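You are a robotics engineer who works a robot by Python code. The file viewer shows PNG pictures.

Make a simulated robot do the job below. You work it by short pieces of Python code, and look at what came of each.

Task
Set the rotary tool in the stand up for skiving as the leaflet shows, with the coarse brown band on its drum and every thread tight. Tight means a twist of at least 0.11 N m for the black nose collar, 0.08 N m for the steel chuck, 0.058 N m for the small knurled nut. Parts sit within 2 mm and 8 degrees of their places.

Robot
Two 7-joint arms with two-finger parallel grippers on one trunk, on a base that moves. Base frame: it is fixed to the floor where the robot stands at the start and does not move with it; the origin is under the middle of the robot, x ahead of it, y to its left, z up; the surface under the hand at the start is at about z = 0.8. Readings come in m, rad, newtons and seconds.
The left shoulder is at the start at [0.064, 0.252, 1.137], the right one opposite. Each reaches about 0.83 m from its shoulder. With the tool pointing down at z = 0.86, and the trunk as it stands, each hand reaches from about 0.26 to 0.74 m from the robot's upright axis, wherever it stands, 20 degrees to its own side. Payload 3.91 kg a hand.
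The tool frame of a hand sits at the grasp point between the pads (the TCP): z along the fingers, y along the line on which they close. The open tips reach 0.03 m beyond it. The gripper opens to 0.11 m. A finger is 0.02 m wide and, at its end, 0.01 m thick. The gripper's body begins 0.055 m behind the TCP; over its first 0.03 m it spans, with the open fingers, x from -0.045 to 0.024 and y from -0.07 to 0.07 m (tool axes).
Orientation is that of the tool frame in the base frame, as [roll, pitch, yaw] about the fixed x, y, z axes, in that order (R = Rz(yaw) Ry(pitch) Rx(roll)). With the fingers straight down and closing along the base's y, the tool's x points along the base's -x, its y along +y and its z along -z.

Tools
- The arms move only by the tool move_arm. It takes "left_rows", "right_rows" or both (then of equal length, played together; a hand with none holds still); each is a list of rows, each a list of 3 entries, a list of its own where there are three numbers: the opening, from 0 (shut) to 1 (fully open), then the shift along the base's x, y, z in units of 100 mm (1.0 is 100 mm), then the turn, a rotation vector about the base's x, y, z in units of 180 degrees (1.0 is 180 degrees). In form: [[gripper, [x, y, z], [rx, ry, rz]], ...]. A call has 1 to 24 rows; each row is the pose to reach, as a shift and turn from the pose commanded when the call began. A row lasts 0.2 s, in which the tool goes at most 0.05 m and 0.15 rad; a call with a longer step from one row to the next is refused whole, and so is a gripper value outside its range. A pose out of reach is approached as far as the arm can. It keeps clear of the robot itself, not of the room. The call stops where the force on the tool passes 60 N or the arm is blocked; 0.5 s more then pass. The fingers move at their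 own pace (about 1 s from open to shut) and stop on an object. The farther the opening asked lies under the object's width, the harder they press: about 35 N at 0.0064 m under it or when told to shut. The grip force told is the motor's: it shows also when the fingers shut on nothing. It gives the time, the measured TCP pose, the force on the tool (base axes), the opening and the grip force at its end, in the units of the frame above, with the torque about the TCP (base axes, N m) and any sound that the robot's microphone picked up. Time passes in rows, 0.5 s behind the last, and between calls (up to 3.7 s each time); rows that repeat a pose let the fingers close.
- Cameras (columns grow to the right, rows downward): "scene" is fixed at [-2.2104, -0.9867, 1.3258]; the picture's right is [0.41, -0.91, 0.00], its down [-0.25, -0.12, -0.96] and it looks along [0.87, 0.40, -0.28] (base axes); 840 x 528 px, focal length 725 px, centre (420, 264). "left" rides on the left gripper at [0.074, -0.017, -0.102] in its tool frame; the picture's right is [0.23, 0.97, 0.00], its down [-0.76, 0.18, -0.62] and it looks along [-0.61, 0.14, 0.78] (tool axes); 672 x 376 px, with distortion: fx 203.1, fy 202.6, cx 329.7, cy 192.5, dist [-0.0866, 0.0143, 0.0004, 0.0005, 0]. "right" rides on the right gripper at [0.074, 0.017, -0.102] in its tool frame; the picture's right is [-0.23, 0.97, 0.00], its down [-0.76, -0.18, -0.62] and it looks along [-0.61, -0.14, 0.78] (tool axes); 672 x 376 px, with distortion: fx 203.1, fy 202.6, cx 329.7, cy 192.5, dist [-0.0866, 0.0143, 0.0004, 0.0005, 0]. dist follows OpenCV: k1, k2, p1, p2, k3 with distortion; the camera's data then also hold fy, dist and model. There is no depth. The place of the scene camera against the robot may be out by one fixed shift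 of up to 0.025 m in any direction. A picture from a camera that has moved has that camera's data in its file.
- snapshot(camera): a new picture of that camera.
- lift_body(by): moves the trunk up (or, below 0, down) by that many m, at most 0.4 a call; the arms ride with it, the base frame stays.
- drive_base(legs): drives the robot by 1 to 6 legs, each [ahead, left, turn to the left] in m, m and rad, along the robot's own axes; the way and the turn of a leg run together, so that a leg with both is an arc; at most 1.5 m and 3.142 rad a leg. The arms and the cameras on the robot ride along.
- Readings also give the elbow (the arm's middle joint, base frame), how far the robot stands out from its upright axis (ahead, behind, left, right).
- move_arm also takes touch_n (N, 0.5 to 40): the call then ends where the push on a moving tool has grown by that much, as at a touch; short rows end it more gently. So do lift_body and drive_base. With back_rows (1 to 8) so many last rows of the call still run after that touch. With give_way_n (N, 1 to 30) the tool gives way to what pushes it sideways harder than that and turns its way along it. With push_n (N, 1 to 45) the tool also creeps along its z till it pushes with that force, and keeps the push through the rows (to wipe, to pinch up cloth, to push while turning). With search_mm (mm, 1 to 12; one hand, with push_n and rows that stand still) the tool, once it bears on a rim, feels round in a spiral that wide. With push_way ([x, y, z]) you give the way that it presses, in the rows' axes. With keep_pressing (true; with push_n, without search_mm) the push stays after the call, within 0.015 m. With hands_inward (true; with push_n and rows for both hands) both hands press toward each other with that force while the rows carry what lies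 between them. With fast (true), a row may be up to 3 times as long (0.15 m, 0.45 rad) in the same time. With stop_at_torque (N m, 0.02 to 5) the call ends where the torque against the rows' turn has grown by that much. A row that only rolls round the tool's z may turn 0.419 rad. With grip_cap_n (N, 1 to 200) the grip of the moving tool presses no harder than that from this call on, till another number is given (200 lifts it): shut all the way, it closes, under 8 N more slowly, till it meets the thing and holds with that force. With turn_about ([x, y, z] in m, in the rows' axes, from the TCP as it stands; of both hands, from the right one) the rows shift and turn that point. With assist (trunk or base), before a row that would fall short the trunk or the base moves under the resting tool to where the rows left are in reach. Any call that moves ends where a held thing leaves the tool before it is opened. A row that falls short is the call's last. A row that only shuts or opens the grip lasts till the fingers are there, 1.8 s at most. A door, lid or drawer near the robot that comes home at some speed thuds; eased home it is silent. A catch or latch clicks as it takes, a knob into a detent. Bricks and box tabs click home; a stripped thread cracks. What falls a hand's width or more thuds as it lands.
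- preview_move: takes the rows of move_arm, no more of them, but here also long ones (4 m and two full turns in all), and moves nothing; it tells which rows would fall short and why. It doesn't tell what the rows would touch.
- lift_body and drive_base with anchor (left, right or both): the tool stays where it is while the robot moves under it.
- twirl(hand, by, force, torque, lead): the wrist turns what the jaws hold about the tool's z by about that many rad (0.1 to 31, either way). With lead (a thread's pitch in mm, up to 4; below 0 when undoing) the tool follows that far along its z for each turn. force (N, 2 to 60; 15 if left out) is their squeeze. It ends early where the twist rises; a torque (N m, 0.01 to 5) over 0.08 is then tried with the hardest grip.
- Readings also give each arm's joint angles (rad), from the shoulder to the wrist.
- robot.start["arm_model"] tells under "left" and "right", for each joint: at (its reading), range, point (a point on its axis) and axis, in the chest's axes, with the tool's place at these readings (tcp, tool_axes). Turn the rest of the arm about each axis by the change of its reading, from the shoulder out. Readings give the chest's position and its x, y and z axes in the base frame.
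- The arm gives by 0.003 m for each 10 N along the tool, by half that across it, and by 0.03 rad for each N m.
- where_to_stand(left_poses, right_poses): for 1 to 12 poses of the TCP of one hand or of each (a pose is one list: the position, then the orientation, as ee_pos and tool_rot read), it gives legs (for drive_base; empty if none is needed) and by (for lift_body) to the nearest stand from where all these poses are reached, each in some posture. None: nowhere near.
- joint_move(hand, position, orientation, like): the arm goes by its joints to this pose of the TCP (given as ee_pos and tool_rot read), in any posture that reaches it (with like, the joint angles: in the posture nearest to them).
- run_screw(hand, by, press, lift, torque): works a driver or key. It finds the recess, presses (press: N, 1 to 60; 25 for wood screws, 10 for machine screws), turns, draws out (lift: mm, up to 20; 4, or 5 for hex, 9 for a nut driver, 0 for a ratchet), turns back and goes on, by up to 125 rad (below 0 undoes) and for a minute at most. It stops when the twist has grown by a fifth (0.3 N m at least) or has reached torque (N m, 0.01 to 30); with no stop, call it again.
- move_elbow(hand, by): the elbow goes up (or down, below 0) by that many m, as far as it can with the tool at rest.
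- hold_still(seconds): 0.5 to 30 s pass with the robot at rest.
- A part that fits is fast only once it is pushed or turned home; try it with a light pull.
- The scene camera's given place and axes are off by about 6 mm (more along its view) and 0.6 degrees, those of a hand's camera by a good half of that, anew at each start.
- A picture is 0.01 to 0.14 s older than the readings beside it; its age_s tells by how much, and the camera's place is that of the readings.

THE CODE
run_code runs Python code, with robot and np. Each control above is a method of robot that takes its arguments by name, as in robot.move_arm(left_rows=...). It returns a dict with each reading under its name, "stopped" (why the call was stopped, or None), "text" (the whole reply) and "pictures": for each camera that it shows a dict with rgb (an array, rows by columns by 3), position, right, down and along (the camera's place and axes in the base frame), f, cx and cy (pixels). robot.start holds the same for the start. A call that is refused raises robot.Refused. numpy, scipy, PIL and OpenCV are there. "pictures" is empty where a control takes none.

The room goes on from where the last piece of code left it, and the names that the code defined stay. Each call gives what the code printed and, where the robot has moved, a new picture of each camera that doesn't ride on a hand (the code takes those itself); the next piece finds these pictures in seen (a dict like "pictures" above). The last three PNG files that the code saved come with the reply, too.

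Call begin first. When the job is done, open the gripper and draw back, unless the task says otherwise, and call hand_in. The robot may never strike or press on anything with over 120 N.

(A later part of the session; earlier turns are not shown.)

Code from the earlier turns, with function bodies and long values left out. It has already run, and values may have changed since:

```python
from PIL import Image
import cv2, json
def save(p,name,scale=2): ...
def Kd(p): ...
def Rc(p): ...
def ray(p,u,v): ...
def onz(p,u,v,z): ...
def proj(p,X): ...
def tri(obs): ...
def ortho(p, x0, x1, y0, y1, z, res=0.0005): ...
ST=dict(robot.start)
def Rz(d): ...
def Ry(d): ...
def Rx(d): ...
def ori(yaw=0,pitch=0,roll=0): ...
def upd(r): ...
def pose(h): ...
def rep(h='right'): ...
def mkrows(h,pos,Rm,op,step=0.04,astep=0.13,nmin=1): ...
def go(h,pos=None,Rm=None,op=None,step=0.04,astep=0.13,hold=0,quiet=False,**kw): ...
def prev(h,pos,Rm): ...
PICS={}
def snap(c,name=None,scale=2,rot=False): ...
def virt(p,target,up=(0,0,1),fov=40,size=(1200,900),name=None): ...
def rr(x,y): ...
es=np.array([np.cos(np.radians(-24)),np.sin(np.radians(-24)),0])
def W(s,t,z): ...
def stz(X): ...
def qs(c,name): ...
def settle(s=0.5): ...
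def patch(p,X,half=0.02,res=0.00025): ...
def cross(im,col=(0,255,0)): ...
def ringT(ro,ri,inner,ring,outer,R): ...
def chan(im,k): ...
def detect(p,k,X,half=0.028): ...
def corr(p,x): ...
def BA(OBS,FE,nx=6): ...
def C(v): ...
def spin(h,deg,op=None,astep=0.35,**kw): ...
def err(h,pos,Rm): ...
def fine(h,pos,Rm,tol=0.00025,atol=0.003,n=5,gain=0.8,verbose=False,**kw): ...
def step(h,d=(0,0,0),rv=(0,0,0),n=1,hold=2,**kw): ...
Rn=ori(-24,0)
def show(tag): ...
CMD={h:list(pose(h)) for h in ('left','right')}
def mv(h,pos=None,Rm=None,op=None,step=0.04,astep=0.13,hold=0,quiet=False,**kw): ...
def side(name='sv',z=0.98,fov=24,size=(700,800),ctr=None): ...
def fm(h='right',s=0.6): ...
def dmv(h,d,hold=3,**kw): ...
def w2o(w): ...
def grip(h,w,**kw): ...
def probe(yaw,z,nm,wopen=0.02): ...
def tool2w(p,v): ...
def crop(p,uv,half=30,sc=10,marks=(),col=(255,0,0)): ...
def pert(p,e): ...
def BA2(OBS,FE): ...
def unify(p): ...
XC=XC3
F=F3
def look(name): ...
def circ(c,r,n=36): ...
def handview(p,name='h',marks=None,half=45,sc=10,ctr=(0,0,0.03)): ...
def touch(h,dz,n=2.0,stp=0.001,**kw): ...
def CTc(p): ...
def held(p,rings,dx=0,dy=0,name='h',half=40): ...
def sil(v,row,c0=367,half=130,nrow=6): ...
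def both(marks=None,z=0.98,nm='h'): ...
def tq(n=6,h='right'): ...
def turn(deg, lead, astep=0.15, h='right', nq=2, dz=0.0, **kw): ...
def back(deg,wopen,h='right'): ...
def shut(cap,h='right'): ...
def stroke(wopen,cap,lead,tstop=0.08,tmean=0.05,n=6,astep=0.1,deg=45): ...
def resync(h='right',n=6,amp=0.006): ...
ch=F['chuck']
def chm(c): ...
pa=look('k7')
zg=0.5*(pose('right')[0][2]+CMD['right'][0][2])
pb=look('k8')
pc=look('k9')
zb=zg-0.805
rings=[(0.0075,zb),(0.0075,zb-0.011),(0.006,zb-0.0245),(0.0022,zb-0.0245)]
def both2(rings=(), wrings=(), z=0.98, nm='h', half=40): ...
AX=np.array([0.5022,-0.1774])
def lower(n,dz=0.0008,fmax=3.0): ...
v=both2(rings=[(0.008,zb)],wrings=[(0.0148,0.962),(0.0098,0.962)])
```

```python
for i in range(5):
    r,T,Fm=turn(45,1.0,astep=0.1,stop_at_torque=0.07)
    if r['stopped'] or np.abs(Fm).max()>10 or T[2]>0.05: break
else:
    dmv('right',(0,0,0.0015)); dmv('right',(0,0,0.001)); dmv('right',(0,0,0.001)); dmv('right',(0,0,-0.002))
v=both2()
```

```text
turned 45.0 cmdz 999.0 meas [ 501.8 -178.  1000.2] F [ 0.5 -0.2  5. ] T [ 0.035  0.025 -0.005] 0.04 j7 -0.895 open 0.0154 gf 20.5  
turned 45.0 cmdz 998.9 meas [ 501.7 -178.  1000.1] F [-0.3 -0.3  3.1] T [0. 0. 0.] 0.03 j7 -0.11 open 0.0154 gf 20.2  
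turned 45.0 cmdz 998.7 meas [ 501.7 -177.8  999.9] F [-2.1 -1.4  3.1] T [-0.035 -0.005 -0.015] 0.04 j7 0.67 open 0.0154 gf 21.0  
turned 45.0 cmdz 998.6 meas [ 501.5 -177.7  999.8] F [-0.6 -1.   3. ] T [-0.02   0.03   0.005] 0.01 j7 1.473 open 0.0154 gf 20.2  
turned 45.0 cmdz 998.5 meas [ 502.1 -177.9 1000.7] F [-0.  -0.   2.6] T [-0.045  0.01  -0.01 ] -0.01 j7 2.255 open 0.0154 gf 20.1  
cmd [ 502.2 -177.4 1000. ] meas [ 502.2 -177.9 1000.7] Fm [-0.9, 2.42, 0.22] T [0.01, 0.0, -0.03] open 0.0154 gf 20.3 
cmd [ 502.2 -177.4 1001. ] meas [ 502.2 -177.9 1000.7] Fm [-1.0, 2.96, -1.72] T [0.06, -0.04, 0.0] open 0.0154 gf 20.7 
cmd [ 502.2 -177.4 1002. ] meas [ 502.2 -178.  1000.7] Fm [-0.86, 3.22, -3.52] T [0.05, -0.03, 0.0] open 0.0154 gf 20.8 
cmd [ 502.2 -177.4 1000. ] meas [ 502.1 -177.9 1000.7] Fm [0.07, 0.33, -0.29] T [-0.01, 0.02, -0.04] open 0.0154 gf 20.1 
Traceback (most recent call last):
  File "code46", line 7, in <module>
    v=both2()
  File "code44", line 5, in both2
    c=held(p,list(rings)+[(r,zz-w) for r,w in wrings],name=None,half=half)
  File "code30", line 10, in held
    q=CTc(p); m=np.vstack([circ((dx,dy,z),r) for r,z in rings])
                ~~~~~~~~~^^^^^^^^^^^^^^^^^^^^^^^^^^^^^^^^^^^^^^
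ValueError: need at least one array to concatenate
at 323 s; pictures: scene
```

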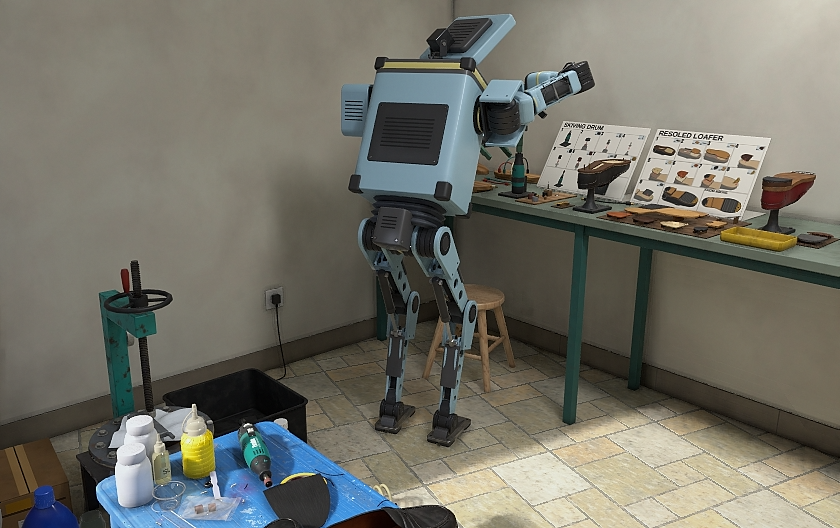

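```python
def both3(z=0.98,nm='h',half=40): return both2(rings=[(0.00001,0.03)],z=z,nm=nm,half=half)
for k in range(5):
    if stroke(0.025,10,1.0,tstop=0.06,tmean=0.045): break
v=both3()
```

```text
shut: open 0.0149 gf 6.1 F [-0.13  0.8   0.06] j7 -2.405 meas [ 502.8 -178.3  999.9]
turned 45.0 cmdz 999.9 meas [ 502.7 -178.6  999.8] F [ 0.  -0.3 -0. ] T [-0.005 -0.015 -0.025] 0.01 j7 -1.625 open 0.0149 gf 6.4  
turned 45.0 cmdz 999.7 meas [ 502.5 -178.8  999.6] F [ 0.8 -2.4  0.4] T [-0.065 -0.02   0.01 ] 0.01 j7 -0.843 open 0.0149 gf 6.2  
turned 45.0 cmdz 999.6 meas [ 502.4 -178.4  999.7] F [-0.3  0.1 -0.3] T [0.035 0.02  0.   ] 0.03 j7 -0.075 open 0.0149 gf 5.6  
turned 45.0 cmdz 999.5 meas [ 502.3 -178.1  999.5] F [-2.6 -1.5  0.2] T [-0.03   0.045  0.025] 0.03 j7 0.705 open 0.0149 gf 6.3  
turned 45.0 cmdz 999.4 meas [ 502.1 -179.   999.1] F [-0.1 -0.1 -0.1] T [ 0.02  -0.015 -0.015] 0.04 j7 1.477 open 0.0149 gf 6.3  
turned 45.0 cmdz 999.2 meas [ 502.3 -178.8  999. ] F [0.  0.2 0. ] T [0.005 0.025 0.01 ] -0.04 j7 2.264 open 0.0149 gf 5.9  
shut: open 0.0156 gf 7.8 F [-0.16  0.57 -0.12] j7 -2.407 meas [ 503.4 -176.9  999.1]
turned 45.0 cmdz 999.1 meas [ 503.  -177.1  999.1] F [-0.3 -0.1  0.1] T [ 0.01  -0.035 -0.025] 0.04 j7 -1.62 open 0.0149 gf 6.2  
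turned 45.0 cmdz 999.0 meas [ 503.  -177.2  999. ] F [ 0.3  0.2 -0.1] T [0.01  0.005 0.02 ] 0.02 j7 -0.843 open 0.0149 gf 6.4  
turned 45.0 cmdz 998.9 meas [ 502.9 -177.1  998.7] F [-0.2 -0.   0.2] T [-0.005  0.015 -0.01 ] 0.0 j7 -0.061 open 0.0149 gf 6.3  
turned 45.0 cmdz 998.7 meas [ 502.9 -177.1  998.6] F [-0.1  0.4  0.4] T [-0.01   0.025 -0.015] -0.01 j7 0.71 open 0.0149 gf 6.4  
turned 45.0 cmdz 998.6 meas [ 502.5 -178.2  998.9] F [ 0.3  0.1 -0.2] T [ 0.005 -0.01  -0.015] 0.03 j7 1.478 open 0.0149 gf 5.9  
turned 45.0 cmdz 998.5 meas [ 502.5 -178.1  998.8] F [-0.6 -0.3  0. ] T [-0.01   0.01  -0.015] -0.04 j7 2.251 open 0.0149 gf 5.7  
shut: open 0.0154 gf 8.6 F [-0.12  0.23  0.1 ] j7 -2.395 meas [ 502.6 -177.8  998.9]
turned 45.0 cmdz 998.4 meas [ 502.5 -178.2  998.7] F [ 0.2 -0.  -0. ] T [ 0.005 -0.005 -0.03 ] -0.01 j7 -1.611 open 0.0154 gf 8.0  
turned 45.0 cmdz 998.2 meas [ 503.2 -177.9  997.7] F [ 0.8 -2.7  0.1] T [-0.015 -0.015 -0.015] 0.01 j7 -0.84 open 0.0154 gf 8.5  
turned 45.0 cmdz 998.1 meas [ 503.  -177.6  998.1] F [-0.2 -0.   0.2] T [-0.015  0.005 -0.015] 0.03 j7 -0.066 open 0.0154 gf 8.1  
turned 45.0 cmdz 998.0 meas [ 502.9 -177.5  998. ] F [-0.1  0.   0.1] T [-0.005 -0.01  -0.03 ] 0.02 j7 0.705 open 0.0154 gf 8.3  
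turned 45.0 cmdz 997.9 meas [ 503.3 -177.6  998. ] F [-0.2 -0.1  0. ] T [-0.005  0.01  -0.04 ] -0.02 j7 1.475 open 0.0147 gf 5.9  
turned 45.0 cmdz 997.7 meas [ 503.1 -177.8  997.9] F [0.1 0.3 0. ] T [ 0.015  0.005 -0.04 ] 0.05 j7 2.253 open 0.0147 gf 6.8  
shut: open 0.0154 gf 6.5 F [-0.52  1.17 -0.14] j7 -2.377 meas [ 503.6 -178.   997.6]
turned 45.0 cmdz 997.6 meas [ 503.6 -178.2  997.6] F [ 0.1  0.3 -0. ] T [ 0.005  0.02  -0.035] 0.0 j7 -1.593 open 0.0154 gf 5.9  
turned 32.3 cmdz 997.5 meas [ 503.5 -178.4  997.5] F [-0.5  0.4 -0. ] T [ 0.     0.    -0.015] 0.01 j7 -1.04 open 0.0148 gf 8.5 stopped in row 7 (right hand): the torque grew by the amount asked; the commanded pose is now the measured one
at 409 s; pictures: scene, h.png
```

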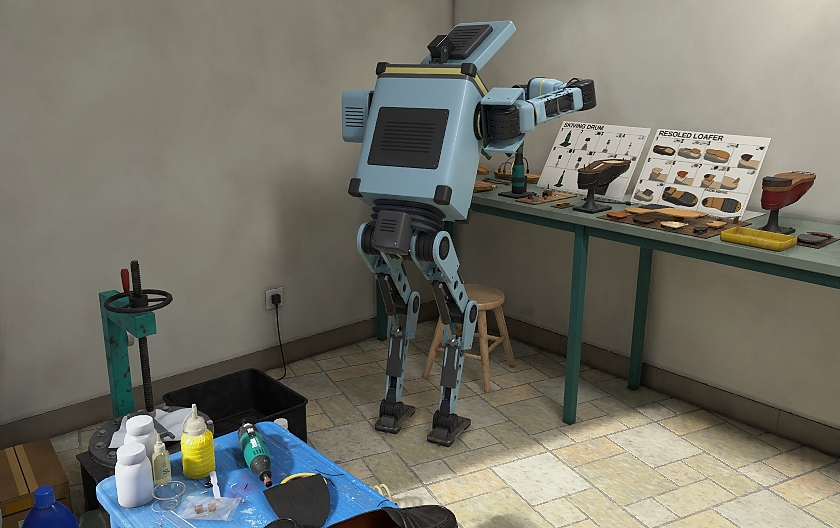

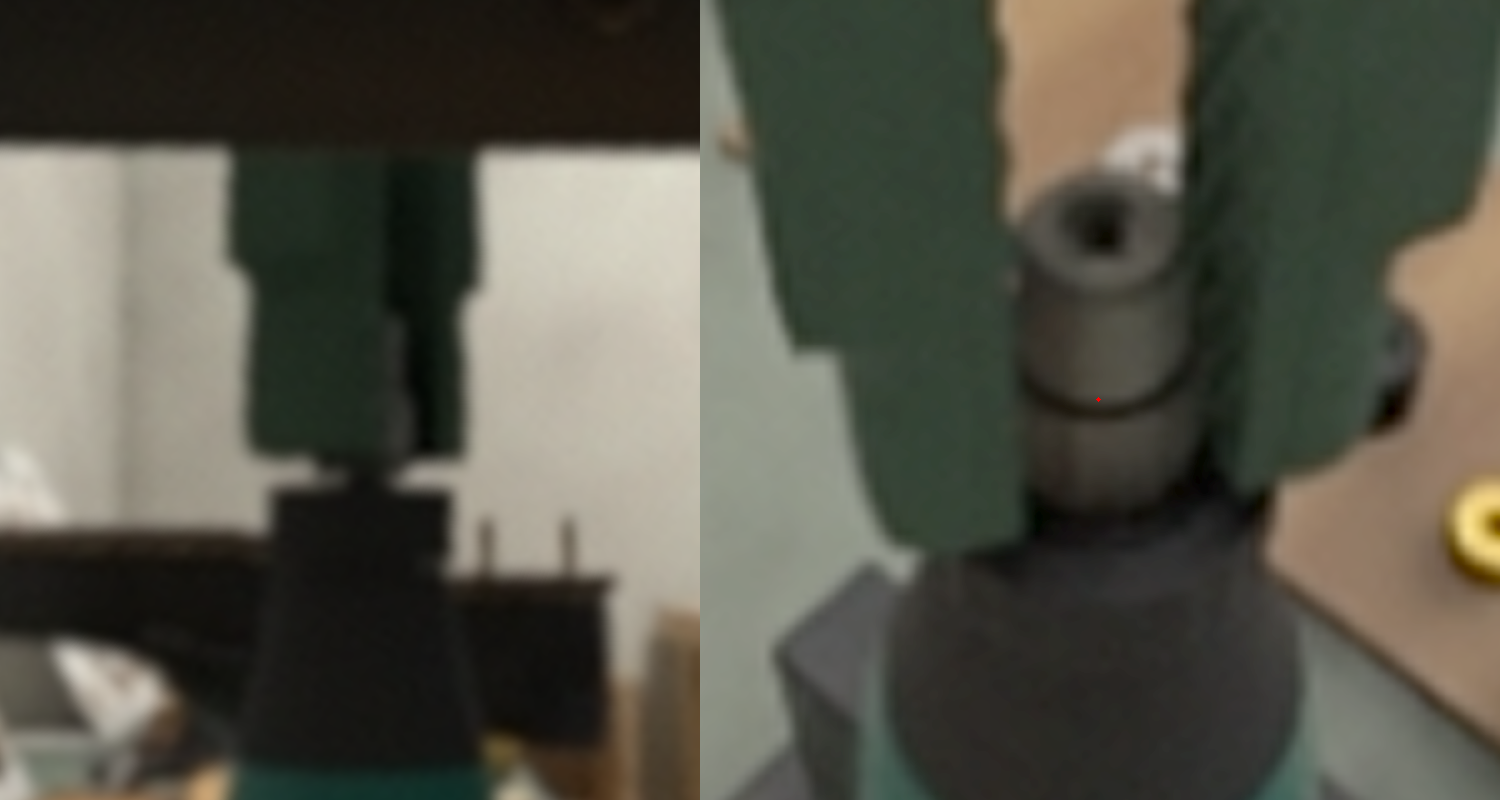

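```python
print(ST['trunk travel left (down, up)'],ST['chest position'],ST['right_joint angles'])
CMD['right']=list(pose('right'))
shut(25)
print(tq(6))
for i in range(10):
    r,T,Fm=turn(2,0,astep=0.02,nq=8)
    if abs(T[2])>0.085: break
```

```text
[-0.384, 0.131] [0.0498, 0.0004, 1.1287] [-0.778, 2.466, 1.382, 1.794, -1.342, 1.522, -1.04]
shut: open 0.0146 gf 23.7 F [-0.25  0.2   0.05] j7 -1.04 meas [ 503.5 -178.4  997.5]
(array([-0.005 ,  0.0017, -0.0033]), array([-0.0567,  0.09  , -0.1283]))
turned 2.0 cmdz 997.5 meas [ 503.5 -178.4  997.5] F [-0.1  0.  -0.1] T [0.006 0.006 0.065] 0.1 j7 -1.009 open 0.0146 gf 22.9  
turned 2.0 cmdz 997.5 meas [ 503.4 -178.4  997.5] F [ 0.1 -0.   0.1] T [-0.01  -0.011  0.061] 0.08 j7 -0.972 open 0.0146 gf 23.3  
turned 2.0 cmdz 997.5 meas [ 503.4 -178.4  997.5] F [ 0.1 -0.1 -0.1] T [-0.008 -0.009  0.079] 0.13 j7 -0.941 open 0.0146 gf 23.2  
turned 2.0 cmdz 997.5 meas [ 503.4 -178.4  997.4] F [0.1 0.  0. ] T [ 0.003 -0.015  0.085] 0.12 j7 -0.904 open 0.0146 gf 23.6  
turned 2.0 cmdz 997.5 meas [ 503.4 -178.4  997.4] F [ 0.   0.  -0.1] T [ 0.009 -0.     0.099] 0.13 j7 -0.873 open 0.0146 gf 23.8
at 437 s; pictures: scene
```

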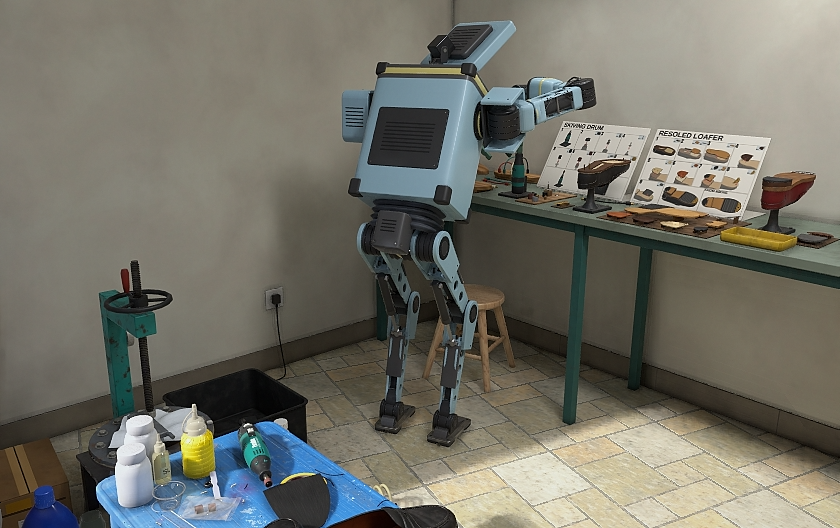

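```python
r,T,Fm=turn(2.5,0,astep=0.02,nq=10)
print([l for l in r['text'].split('\n') if not l.startswith(('left','right'))])
grip('right',0.03,grip_cap_n=200)
mv('right',[AX[0],AX[1],1.04],None,step=0.02,hold=1)
mv('right',[AX[0],AX[1],1.04],Rn,hold=1)
resync(n=8)
v=both3()
ims=[]
for vv in ['b4','c1','c3','c4','b2']:
    p=corr(PICS[vv],XC); c=F['flange']
    m=np.vstack([circ(c,0.010,16),circ([c[0],c[1],0.859],0.002,8)])
    ims.append(crop(p,proj(p,c+[0,0,0.005]),20,9,marks=proj(p,m)))
Image.fromarray(np.hstack(ims)).save('m.png')
```

```text
turned 2.5 cmdz 997.5 meas [ 503.4 -178.4  997.4] F [-0.1 -0.1  0. ] T [0.001 0.003 0.085] 0.13 j7 -0.829 open 0.0146 gf 24.1  
['t: 437.6', 'trunk travel left (down, up): [-0.384, 0.131]', 'robot x, y, heading: [0.0013, 0.0016, 0.003]', 'stands out: [0.691, 0.297, 0.351, 0.507]', 'chest position: [0.0498, 0.0004, 1.1287]', 'chest axes: [[0.8806, 0.0, -0.4738], [0.0, 1.0, 0.0], [0.4738, 0.0, 0.8806]]']
right t 444.2 p [ 0.5006 -0.1773  1.0412] rot [-3.141 -0.003  1.914] F [0.5, 0.3, 0.1] T [0.05, 0.05, 0.0] open 0.0305 gf 0.1 stop None
right t 445.9 p [ 0.5021 -0.1763  1.0416] rot [-3.141 -0.001  2.726] F [0.2, 0.1, -0.7] T [0.0, -0.01, 0.0] open 0.0305 gf 0.1 stop None
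resync mm [-1.56  0.45  0.69] sd [0.81 0.7  0.58] mrad [1.8 0.2 1.5]
at 451 s; pictures: scene, h.png, m.png
```

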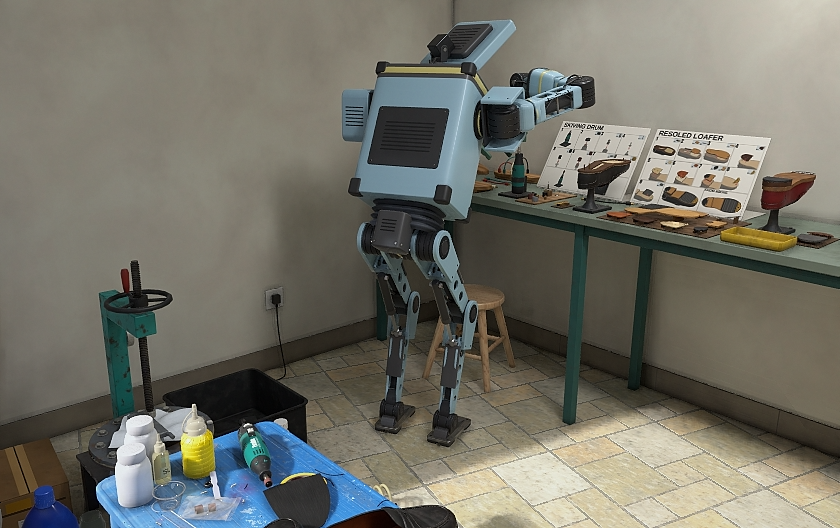

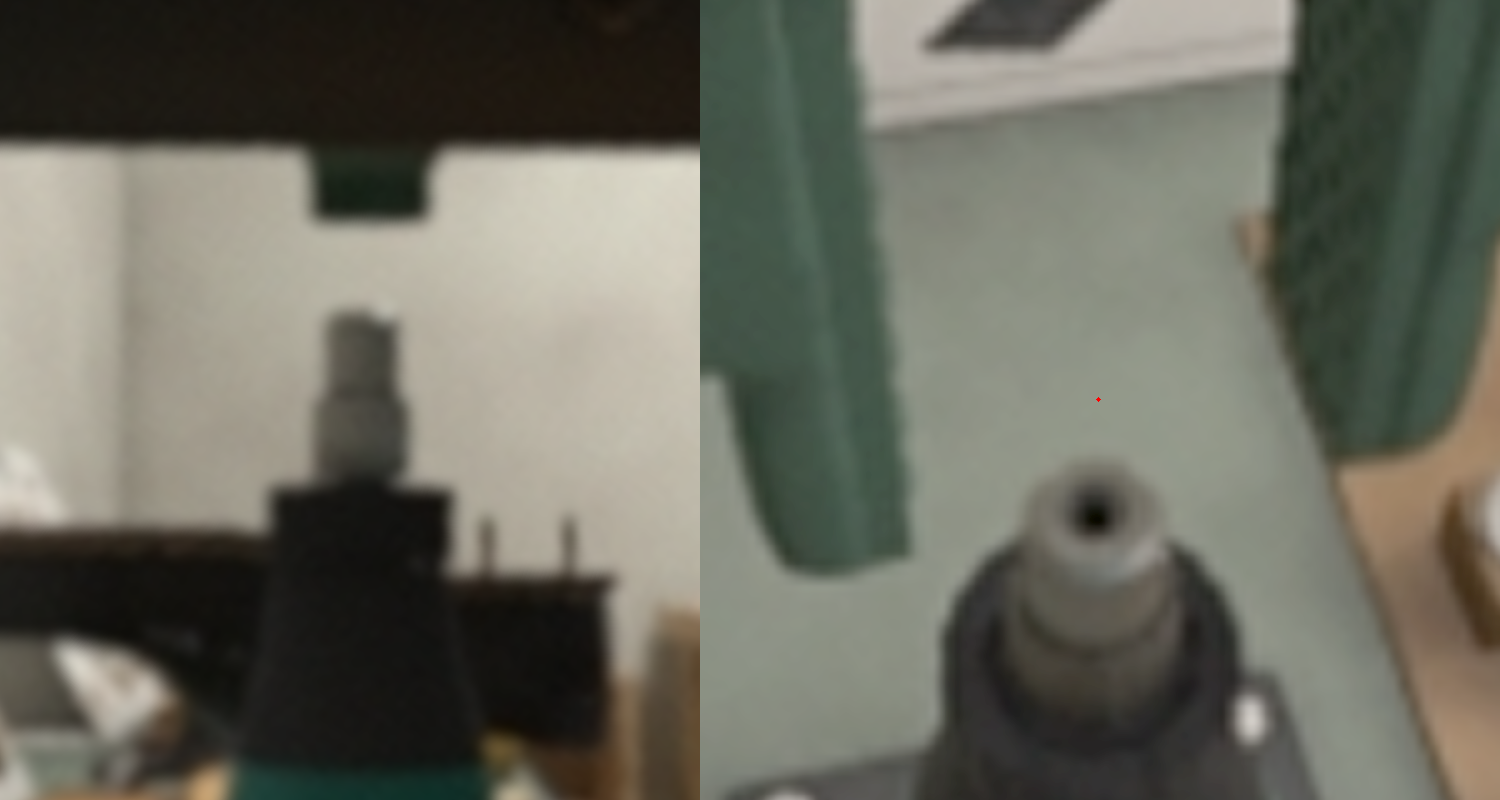

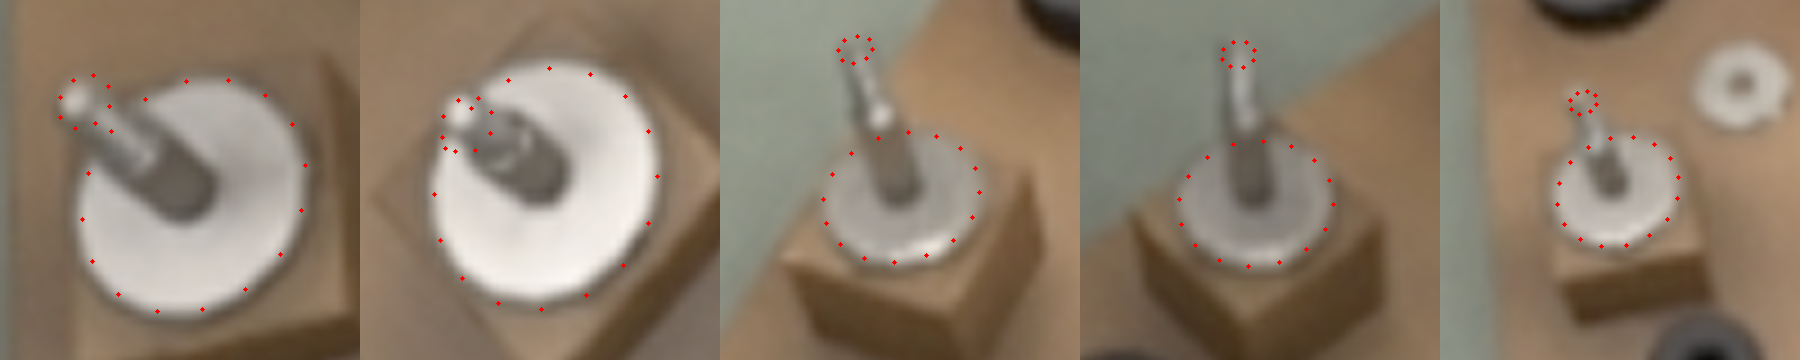

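```python
fl=F['flange']
grip('right',0.016)
mv('right',[fl[0],fl[1],1.04],Rn,quiet=True)
mv('right',[fl[0],fl[1],0.90],Rn,hold=2,step=0.03)
p=look('k10')
Y,sc=detect(p,'flange',fl); print((Y-fl)*1000,sc)
handview(p,marks=np.vstack([circ(fl,0.0105),circ(fl,0.0025,12),circ([fl[0],fl[1],0.859],0.002,12)]));
```

```text
right t 454.6 p [ 0.5234 -0.2924  0.9001] rot [3.141 0.    2.724] F [0.7, -0.4, 0.0] T [0.01, -0.02, 0.0] open 0.0153 gf 0.0 stop None
[-0.1406 -0.0514  0.    ] 0.4201961
at 455 s; pictures: scene, h.png
```

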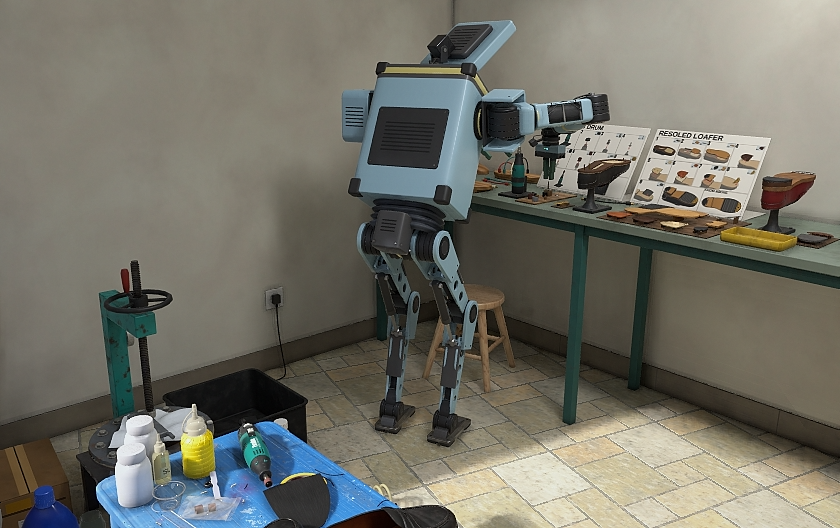

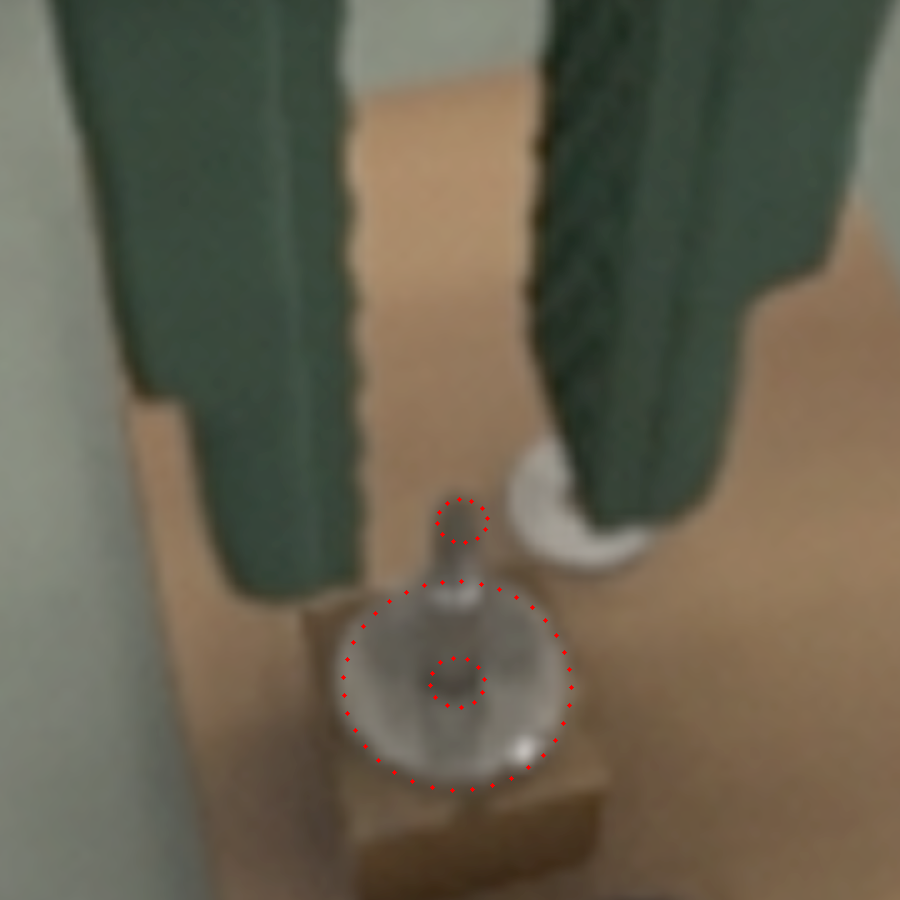

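```python
mv('right',[fl[0],fl[1],0.865],Rn,step=0.008,hold=1,touch_n=3)
for i in range(12):
    r=dmv('right',(0,0,-0.0008))
    if r['right_mean force'][2]>1.2: break
pa=look('k11')
zf=0.03
held(pa,[(0.0105,zf),(0.003,zf),(0.003,zf-0.016),(0.002,zf-0.03)],half=35);
```

```text
right t 456.5 p [ 0.5225 -0.2924  0.8655] rot [3.141 0.    2.724] F [-0.2, 0.0, 0.4] T [0.04, 0.02, -0.05] open 0.0153 gf 0.1 stop None
cmd [ 522.6 -293.6  864.2] meas [ 523.4 -293.2  863.5] Fm [-0.03, -0.2, 0.07] T [-0.02, -0.03, 0.02] open 0.0153 gf 0.0 
cmd [ 522.6 -293.6  863.4] meas [ 523.3 -293.3  863.4] Fm [-0.22, 0.2, -0.04] T [0.0, -0.02, 0.0] open 0.0153 gf 0.1 
cmd [ 522.6 -293.6  862.6] meas [ 523.2 -294.5  861.4] Fm [0.16, 0.06, 0.29] T [-0.04, 0.0, 0.01] open 0.0153 gf 0.2 
cmd [ 522.6 -293.6  861.8] meas [ 523.2 -294.4  861.2] Fm [0.22, -0.48, 1.72] T [0.01, -0.02, -0.02] open 0.0153 gf 0.0
at 460 s; pictures: scene, h.png
```

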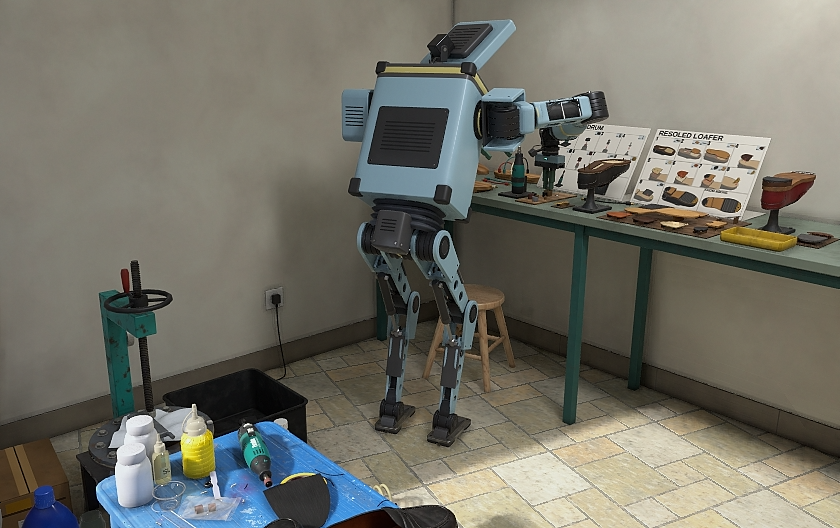

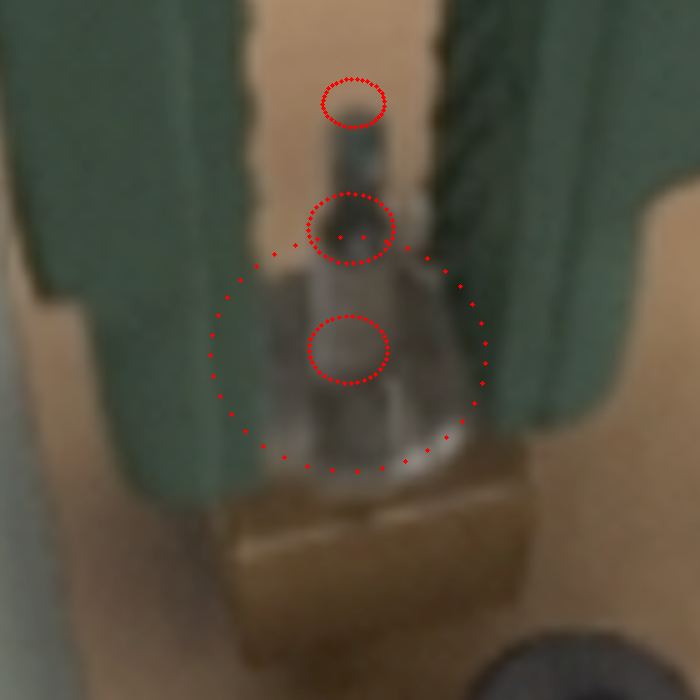

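```python
dmv('right',[0,0,0.002])
dmv('right',-0.0007*es)
dmv('right',[0,0,-0.0012])
pa=look('k11')
zf=0.0308
held(pa,[(0.0105,zf),(0.003,zf),(0.003,zf-0.016),(0.002,zf-0.0275)],half=35);
```

```text
cmd [ 522.6 -293.6  863.8] meas [ 522.2 -293.2  864.1] Fm [0.0, -0.16, -0.26] T [0.02, 0.02, 0.05] open 0.0153 gf 0.1 
cmd [ 522.  -293.3  863.8] meas [ 522.2 -293.2  864.1] Fm [0.05, -0.17, -0.06] T [0.01, 0.01, 0.01] open 0.0153 gf 0.1 
cmd [ 522.  -293.3  862.6] meas [ 521.3 -293.6  861.1] Fm [-0.03, 0.03, 0.39] T [-0.03, -0.02, 0.0] open 0.0153 gf 0.0
at 463 s; pictures: scene, h.png
```

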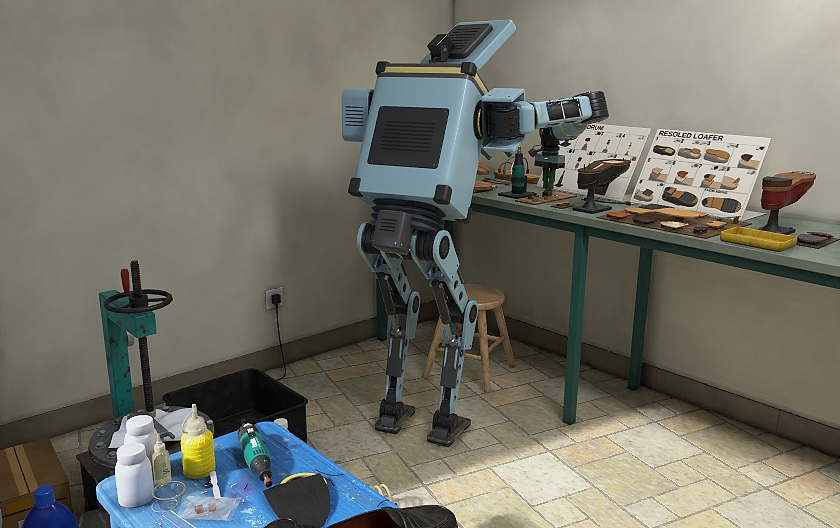

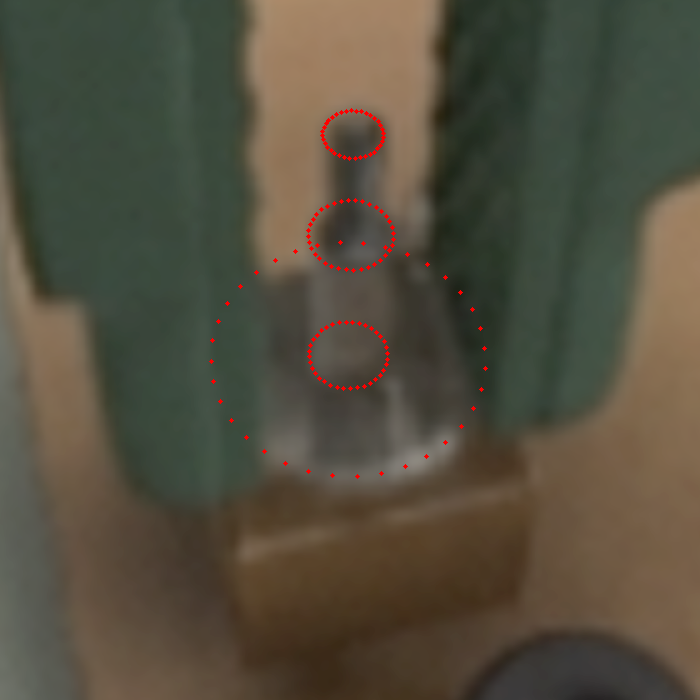

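```python
shut(30)
for i in range(3): 
    r=dmv('right',(0,0,0.002))
    if abs(r['right_mean force'][2])>8: break
else:
    mv('right',CMD['right'][0]+[0,0,0.04],step=0.004,hold=2,touch_n=8)
pa=look('k12')
held(pa,[(0.0102,0.0305),(0.002,0.052)],half=35);
```

```text
shut: open 0.0046 gf 35.2 F [-0.07 -0.17  0.05] j7 -1.904 meas [ 521.4 -293.6  861. ]
cmd [ 522.  -293.3  864.6] meas [ 523.1 -292.8  863.8] Fm [-0.03, -0.39, 0.01] T [0.02, 0.0, 0.0] open 0.0046 gf 35.4 
cmd [ 522.  -293.3  866.6] meas [ 522.2 -293.4  867.1] Fm [0.24, -1.33, -0.76] T [-0.08, 0.0, 0.02] open 0.0046 gf 35.2 
cmd [ 522.  -293.3  868.6] meas [ 522.6 -293.1  867.9] Fm [-0.2, -0.56, -0.59] T [0.0, -0.02, -0.02] open 0.0046 gf 34.9 
right t 470.1 p [ 0.5218 -0.2934  0.9085] rot [-3.141  0.     2.725] F [-0.1, 0.5, -0.5] T [0.03, 0.05, -0.02] open 0.0046 gf 35.1 stop None
at 470 s; pictures: scene, h.png
```

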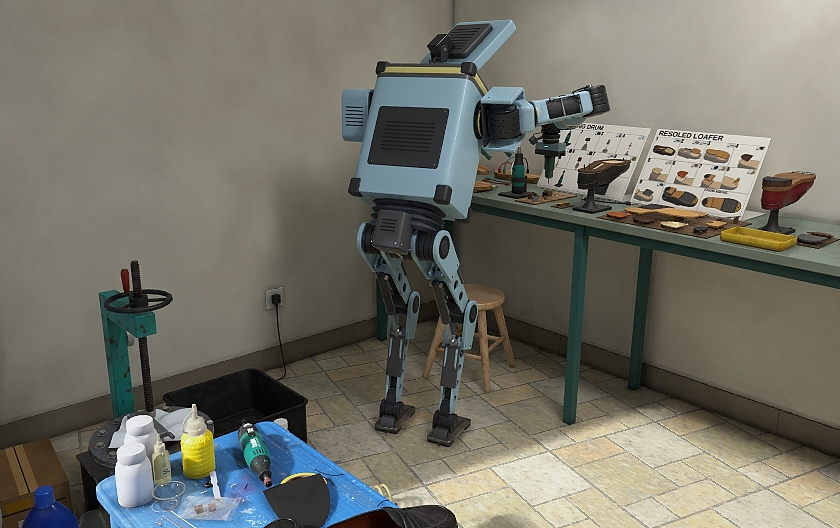

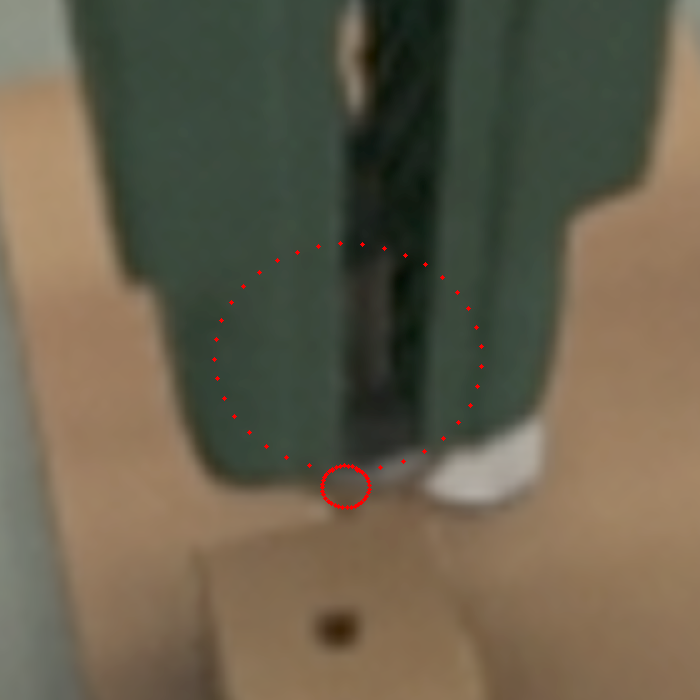

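```python
mv('right',[CMD['right'][0][0],CMD['right'][0][1],1.075],Rn,quiet=True)
mv('left',W(0.547,0.18,0.985),ori(-114,55),hold=1)
mv('right',[AX[0],AX[1],1.075],Rn,quiet=True)
mv('right',[AX[0],AX[1],1.058],Rn,step=0.006,hold=2,touch_n=3)
v=both2(rings=[(0.002,0.053)],wrings=[(0.0062,0.9916),(0.002,0.9916),(0.0148,0.962)],z=1.0,half=30)
```

```text
left t 472.4 p [ 0.5736 -0.0568  0.9857] rot [3.141 0.957 1.151] F [0.1, 0.0, 0.1] T [0.01, 0.01, 0.0] open 0.1098 gf 0.0 stop None
right t 474.8 p [ 0.5016 -0.1767  1.0561] rot [3.141 0.    2.725] F [-0.1, -0.1, -0.5] T [0.0, 0.01, 0.01] open 0.0046 gf 35.2 stop None
at 475 s; pictures: scene, h.png
```

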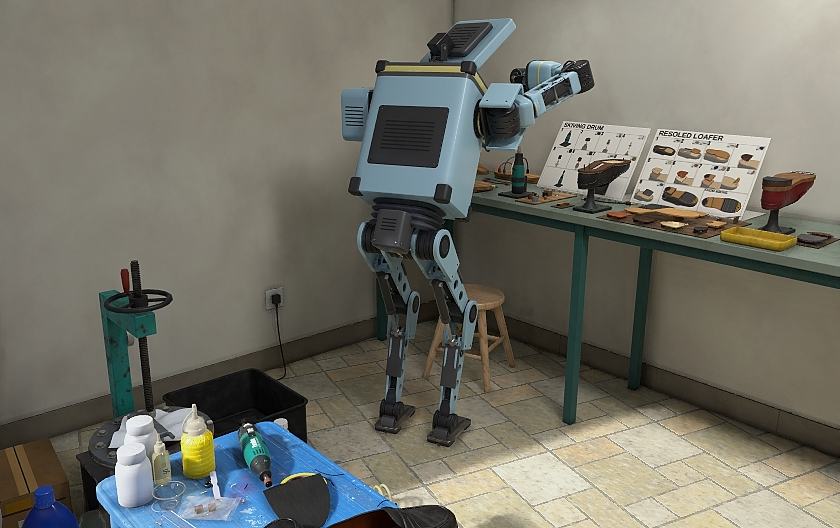

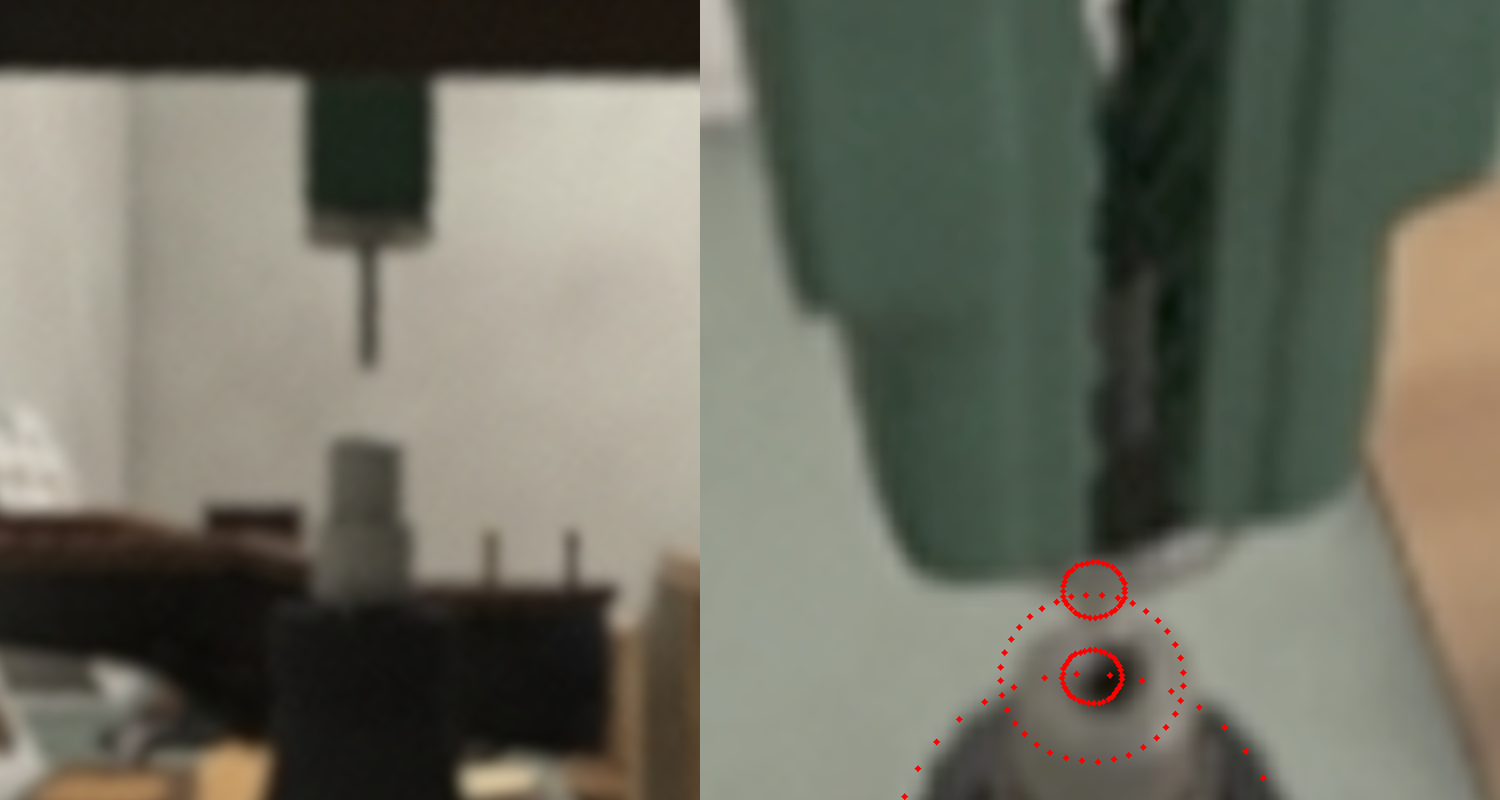

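```python
mv('right',[AX[0],AX[1]-0.0001,1.048],Rn,step=0.003,hold=2,touch_n=3)
v=both2(rings=[(0.0016,0.054)],wrings=[(0.0062,0.9916),(0.0148,0.962)],z=1.0,half=30)
print(sil(v,390,half=40),sil(v,480,half=70))
```

```text
right t 476.2 p [ 0.5021 -0.1778  1.0472] rot [-3.141  0.     2.725] F [0.0, -0.1, -0.1] T [0.0, -0.03, 0.03] open 0.0046 gf 34.4 stop None
(np.float64(365.0), np.float64(20.5)) (np.float64(366.3), np.float64(71.6))
at 476 s; pictures: scene, h.png
```

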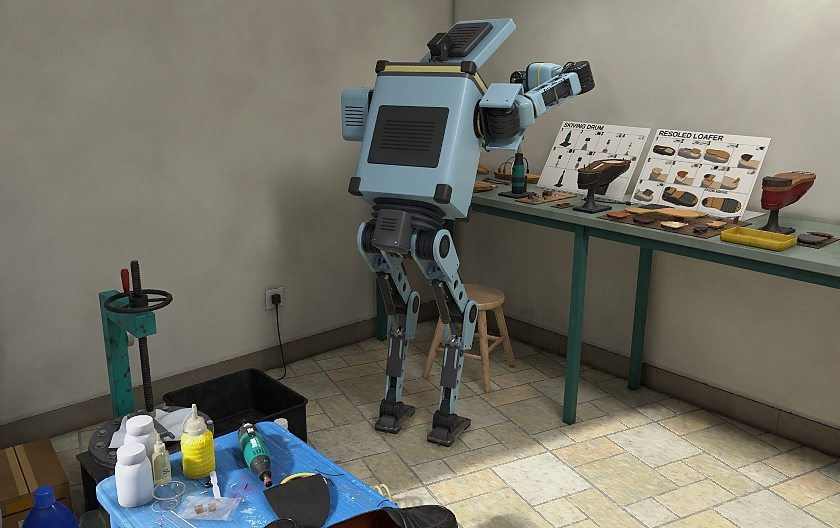

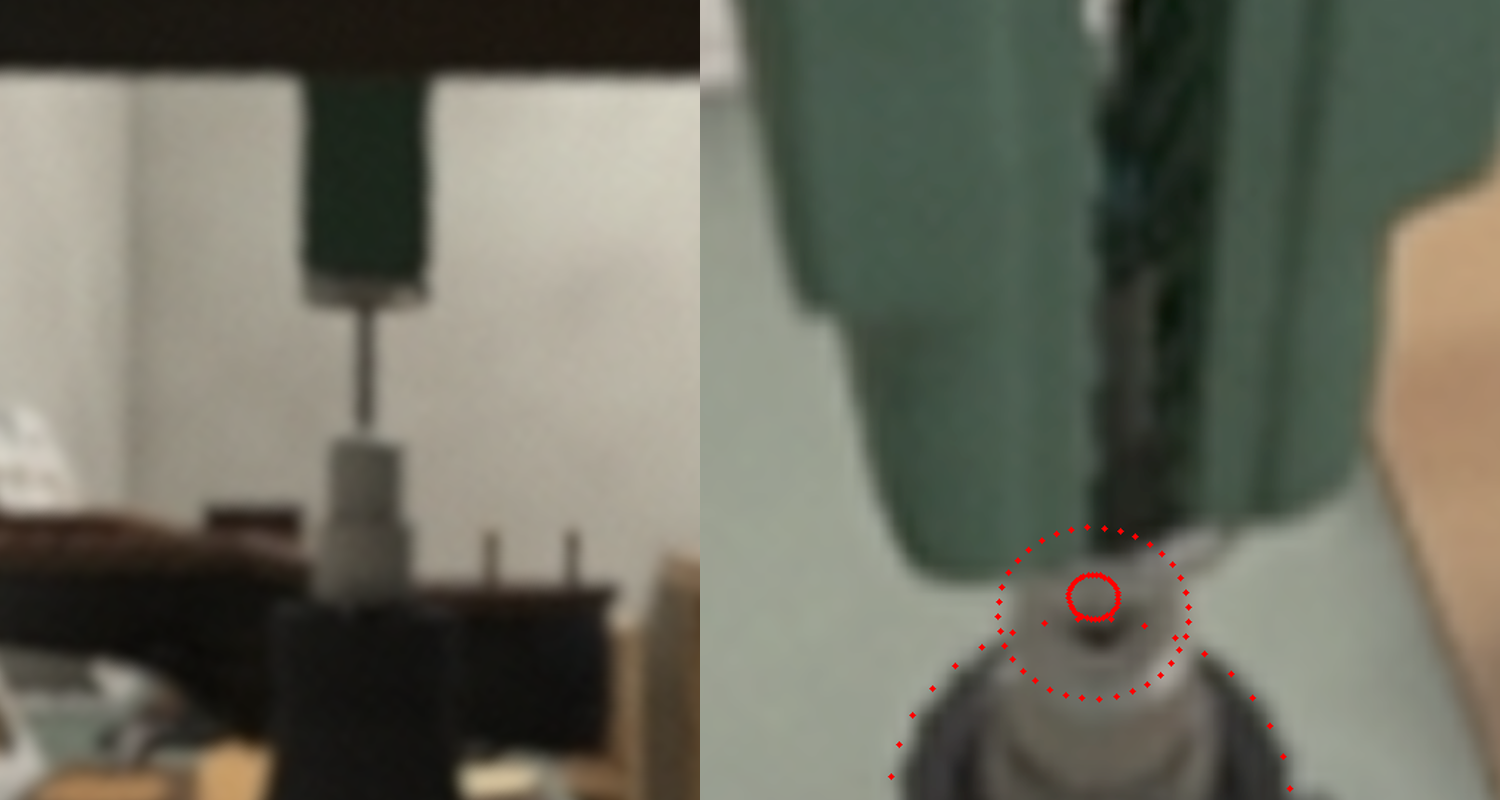

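```python
lower(24,dz=0.0009,fmax=4)
v=both3(z=1.0,half=30)
```

```text
cmd [ 502.2 -177.5 1047.1] meas [ 502.2 -177.8 1047.3] Fm [-0.19, 0.06, -0.27] T [-0.01, 0.01, -0.03] open 0.0046 gf 35.6 
cmd [ 502.2 -177.5 1046.2] meas [ 502.6 -177.8 1046.4] Fm [0.44, -0.13, 0.1] T [-0.01, 0.0, -0.04] open 0.0046 gf 34.5 
cmd [ 502.2 -177.5 1045.3] meas [ 502.7 -177.3 1044.9] Fm [-0.04, 0.01, -0.3] T [-0.03, -0.01, -0.01] open 0.0046 gf 34.9 
cmd [ 502.2 -177.5 1044.4] meas [ 502.  -177.7 1043.4] Fm [0.03, -0.27, 0.6] T [0.01, 0.0, 0.0] open 0.0046 gf 35.3 
cmd [ 502.2 -177.5 1043.5] meas [ 501.8 -178.2 1042.4] Fm [0.01, -0.32, 0.16] T [0.02, 0.05, -0.01] open 0.0046 gf 35.2 
cmd [ 502.2 -177.5 1042.6] meas [ 501.8 -177.6 1041.6] Fm [-0.04, 0.09, -0.07] T [0.0, 0.0, 0.0] open 0.0046 gf 34.3 
cmd [ 502.2 -177.5 1041.7] meas [ 501.8 -177.6 1041.6] Fm [-0.33, 0.36, -0.63] T [-0.02, 0.04, 0.0] open 0.0046 gf 35.4 
cmd [ 502.2 -177.5 1040.8] meas [ 502.5 -177.4 1040.2] Fm [0.12, 0.08, -0.17] T [0.01, -0.01, 0.0] open 0.0046 gf 35.3 
cmd [ 502.2 -177.5 1039.9] meas [ 501.8 -177.  1038.9] Fm [0.07, -0.17, -0.2] T [0.01, -0.03, 0.0] open 0.0046 gf 35.2 
cmd [ 502.2 -177.5 1039. ] meas [ 502.2 -178.  1038. ] Fm [0.0, 0.15, -0.36] T [0.0, 0.0, 0.0] open 0.0046 gf 35.3 
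cmd [ 502.2 -177.5 1038.1] meas [ 502.3 -177.6 1037.7] Fm [-0.07, -0.09, -0.03] T [0.01, 0.01, -0.02] open 0.0046 gf 34.9 
cmd [ 502.2 -177.5 1037.2] meas [ 502.3 -177.6 1037.7] Fm [-0.23, -0.21, -0.26] T [-0.01, 0.01, 0.02] open 0.0046 gf 34.8 
cmd [ 502.2 -177.5 1036.3] meas [ 501.7 -177.7 1035. ] Fm [0.11, -0.21, -0.32] T [0.01, -0.01, 0.01] open 0.0046 gf 35.0 
cmd [ 502.2 -177.5 1035.4] meas [ 503.2 -177.7 1034.6] Fm [0.04, -0.4, -0.26] T [0.02, 0.0, -0.02] open 0.0046 gf 35.1 
cmd [ 502.2 -177.5 1034.5] meas [ 501.7 -177.6 1033.5] Fm [-0.06, -0.63, 0.34] T [-0.01, 0.0, 0.01] open 0.0046 gf 34.7 
cmd [ 502.2 -177.5 1033.6] meas [ 501.7 -177.6 1033.5] Fm [-0.09, 0.01, -0.28] T [0.0, 0.01, 0.01] open 0.0046 gf 34.8 
cmd [ 502.2 -177.5 1032.7] meas [ 501.5 -177.8 1033.4] Fm [0.02, -0.57, 2.16] T [-0.02, -0.01, 0.01] open 0.0046 gf 35.2 
cmd [ 502.2 -177.5 1031.8] meas [ 501.4 -177.8 1033.4] Fm [0.28, -0.59, 4.47] T [0.0, 0.01, -0.01] open 0.0046 gf 34.8
at 492 s; pictures: scene, h.png
```

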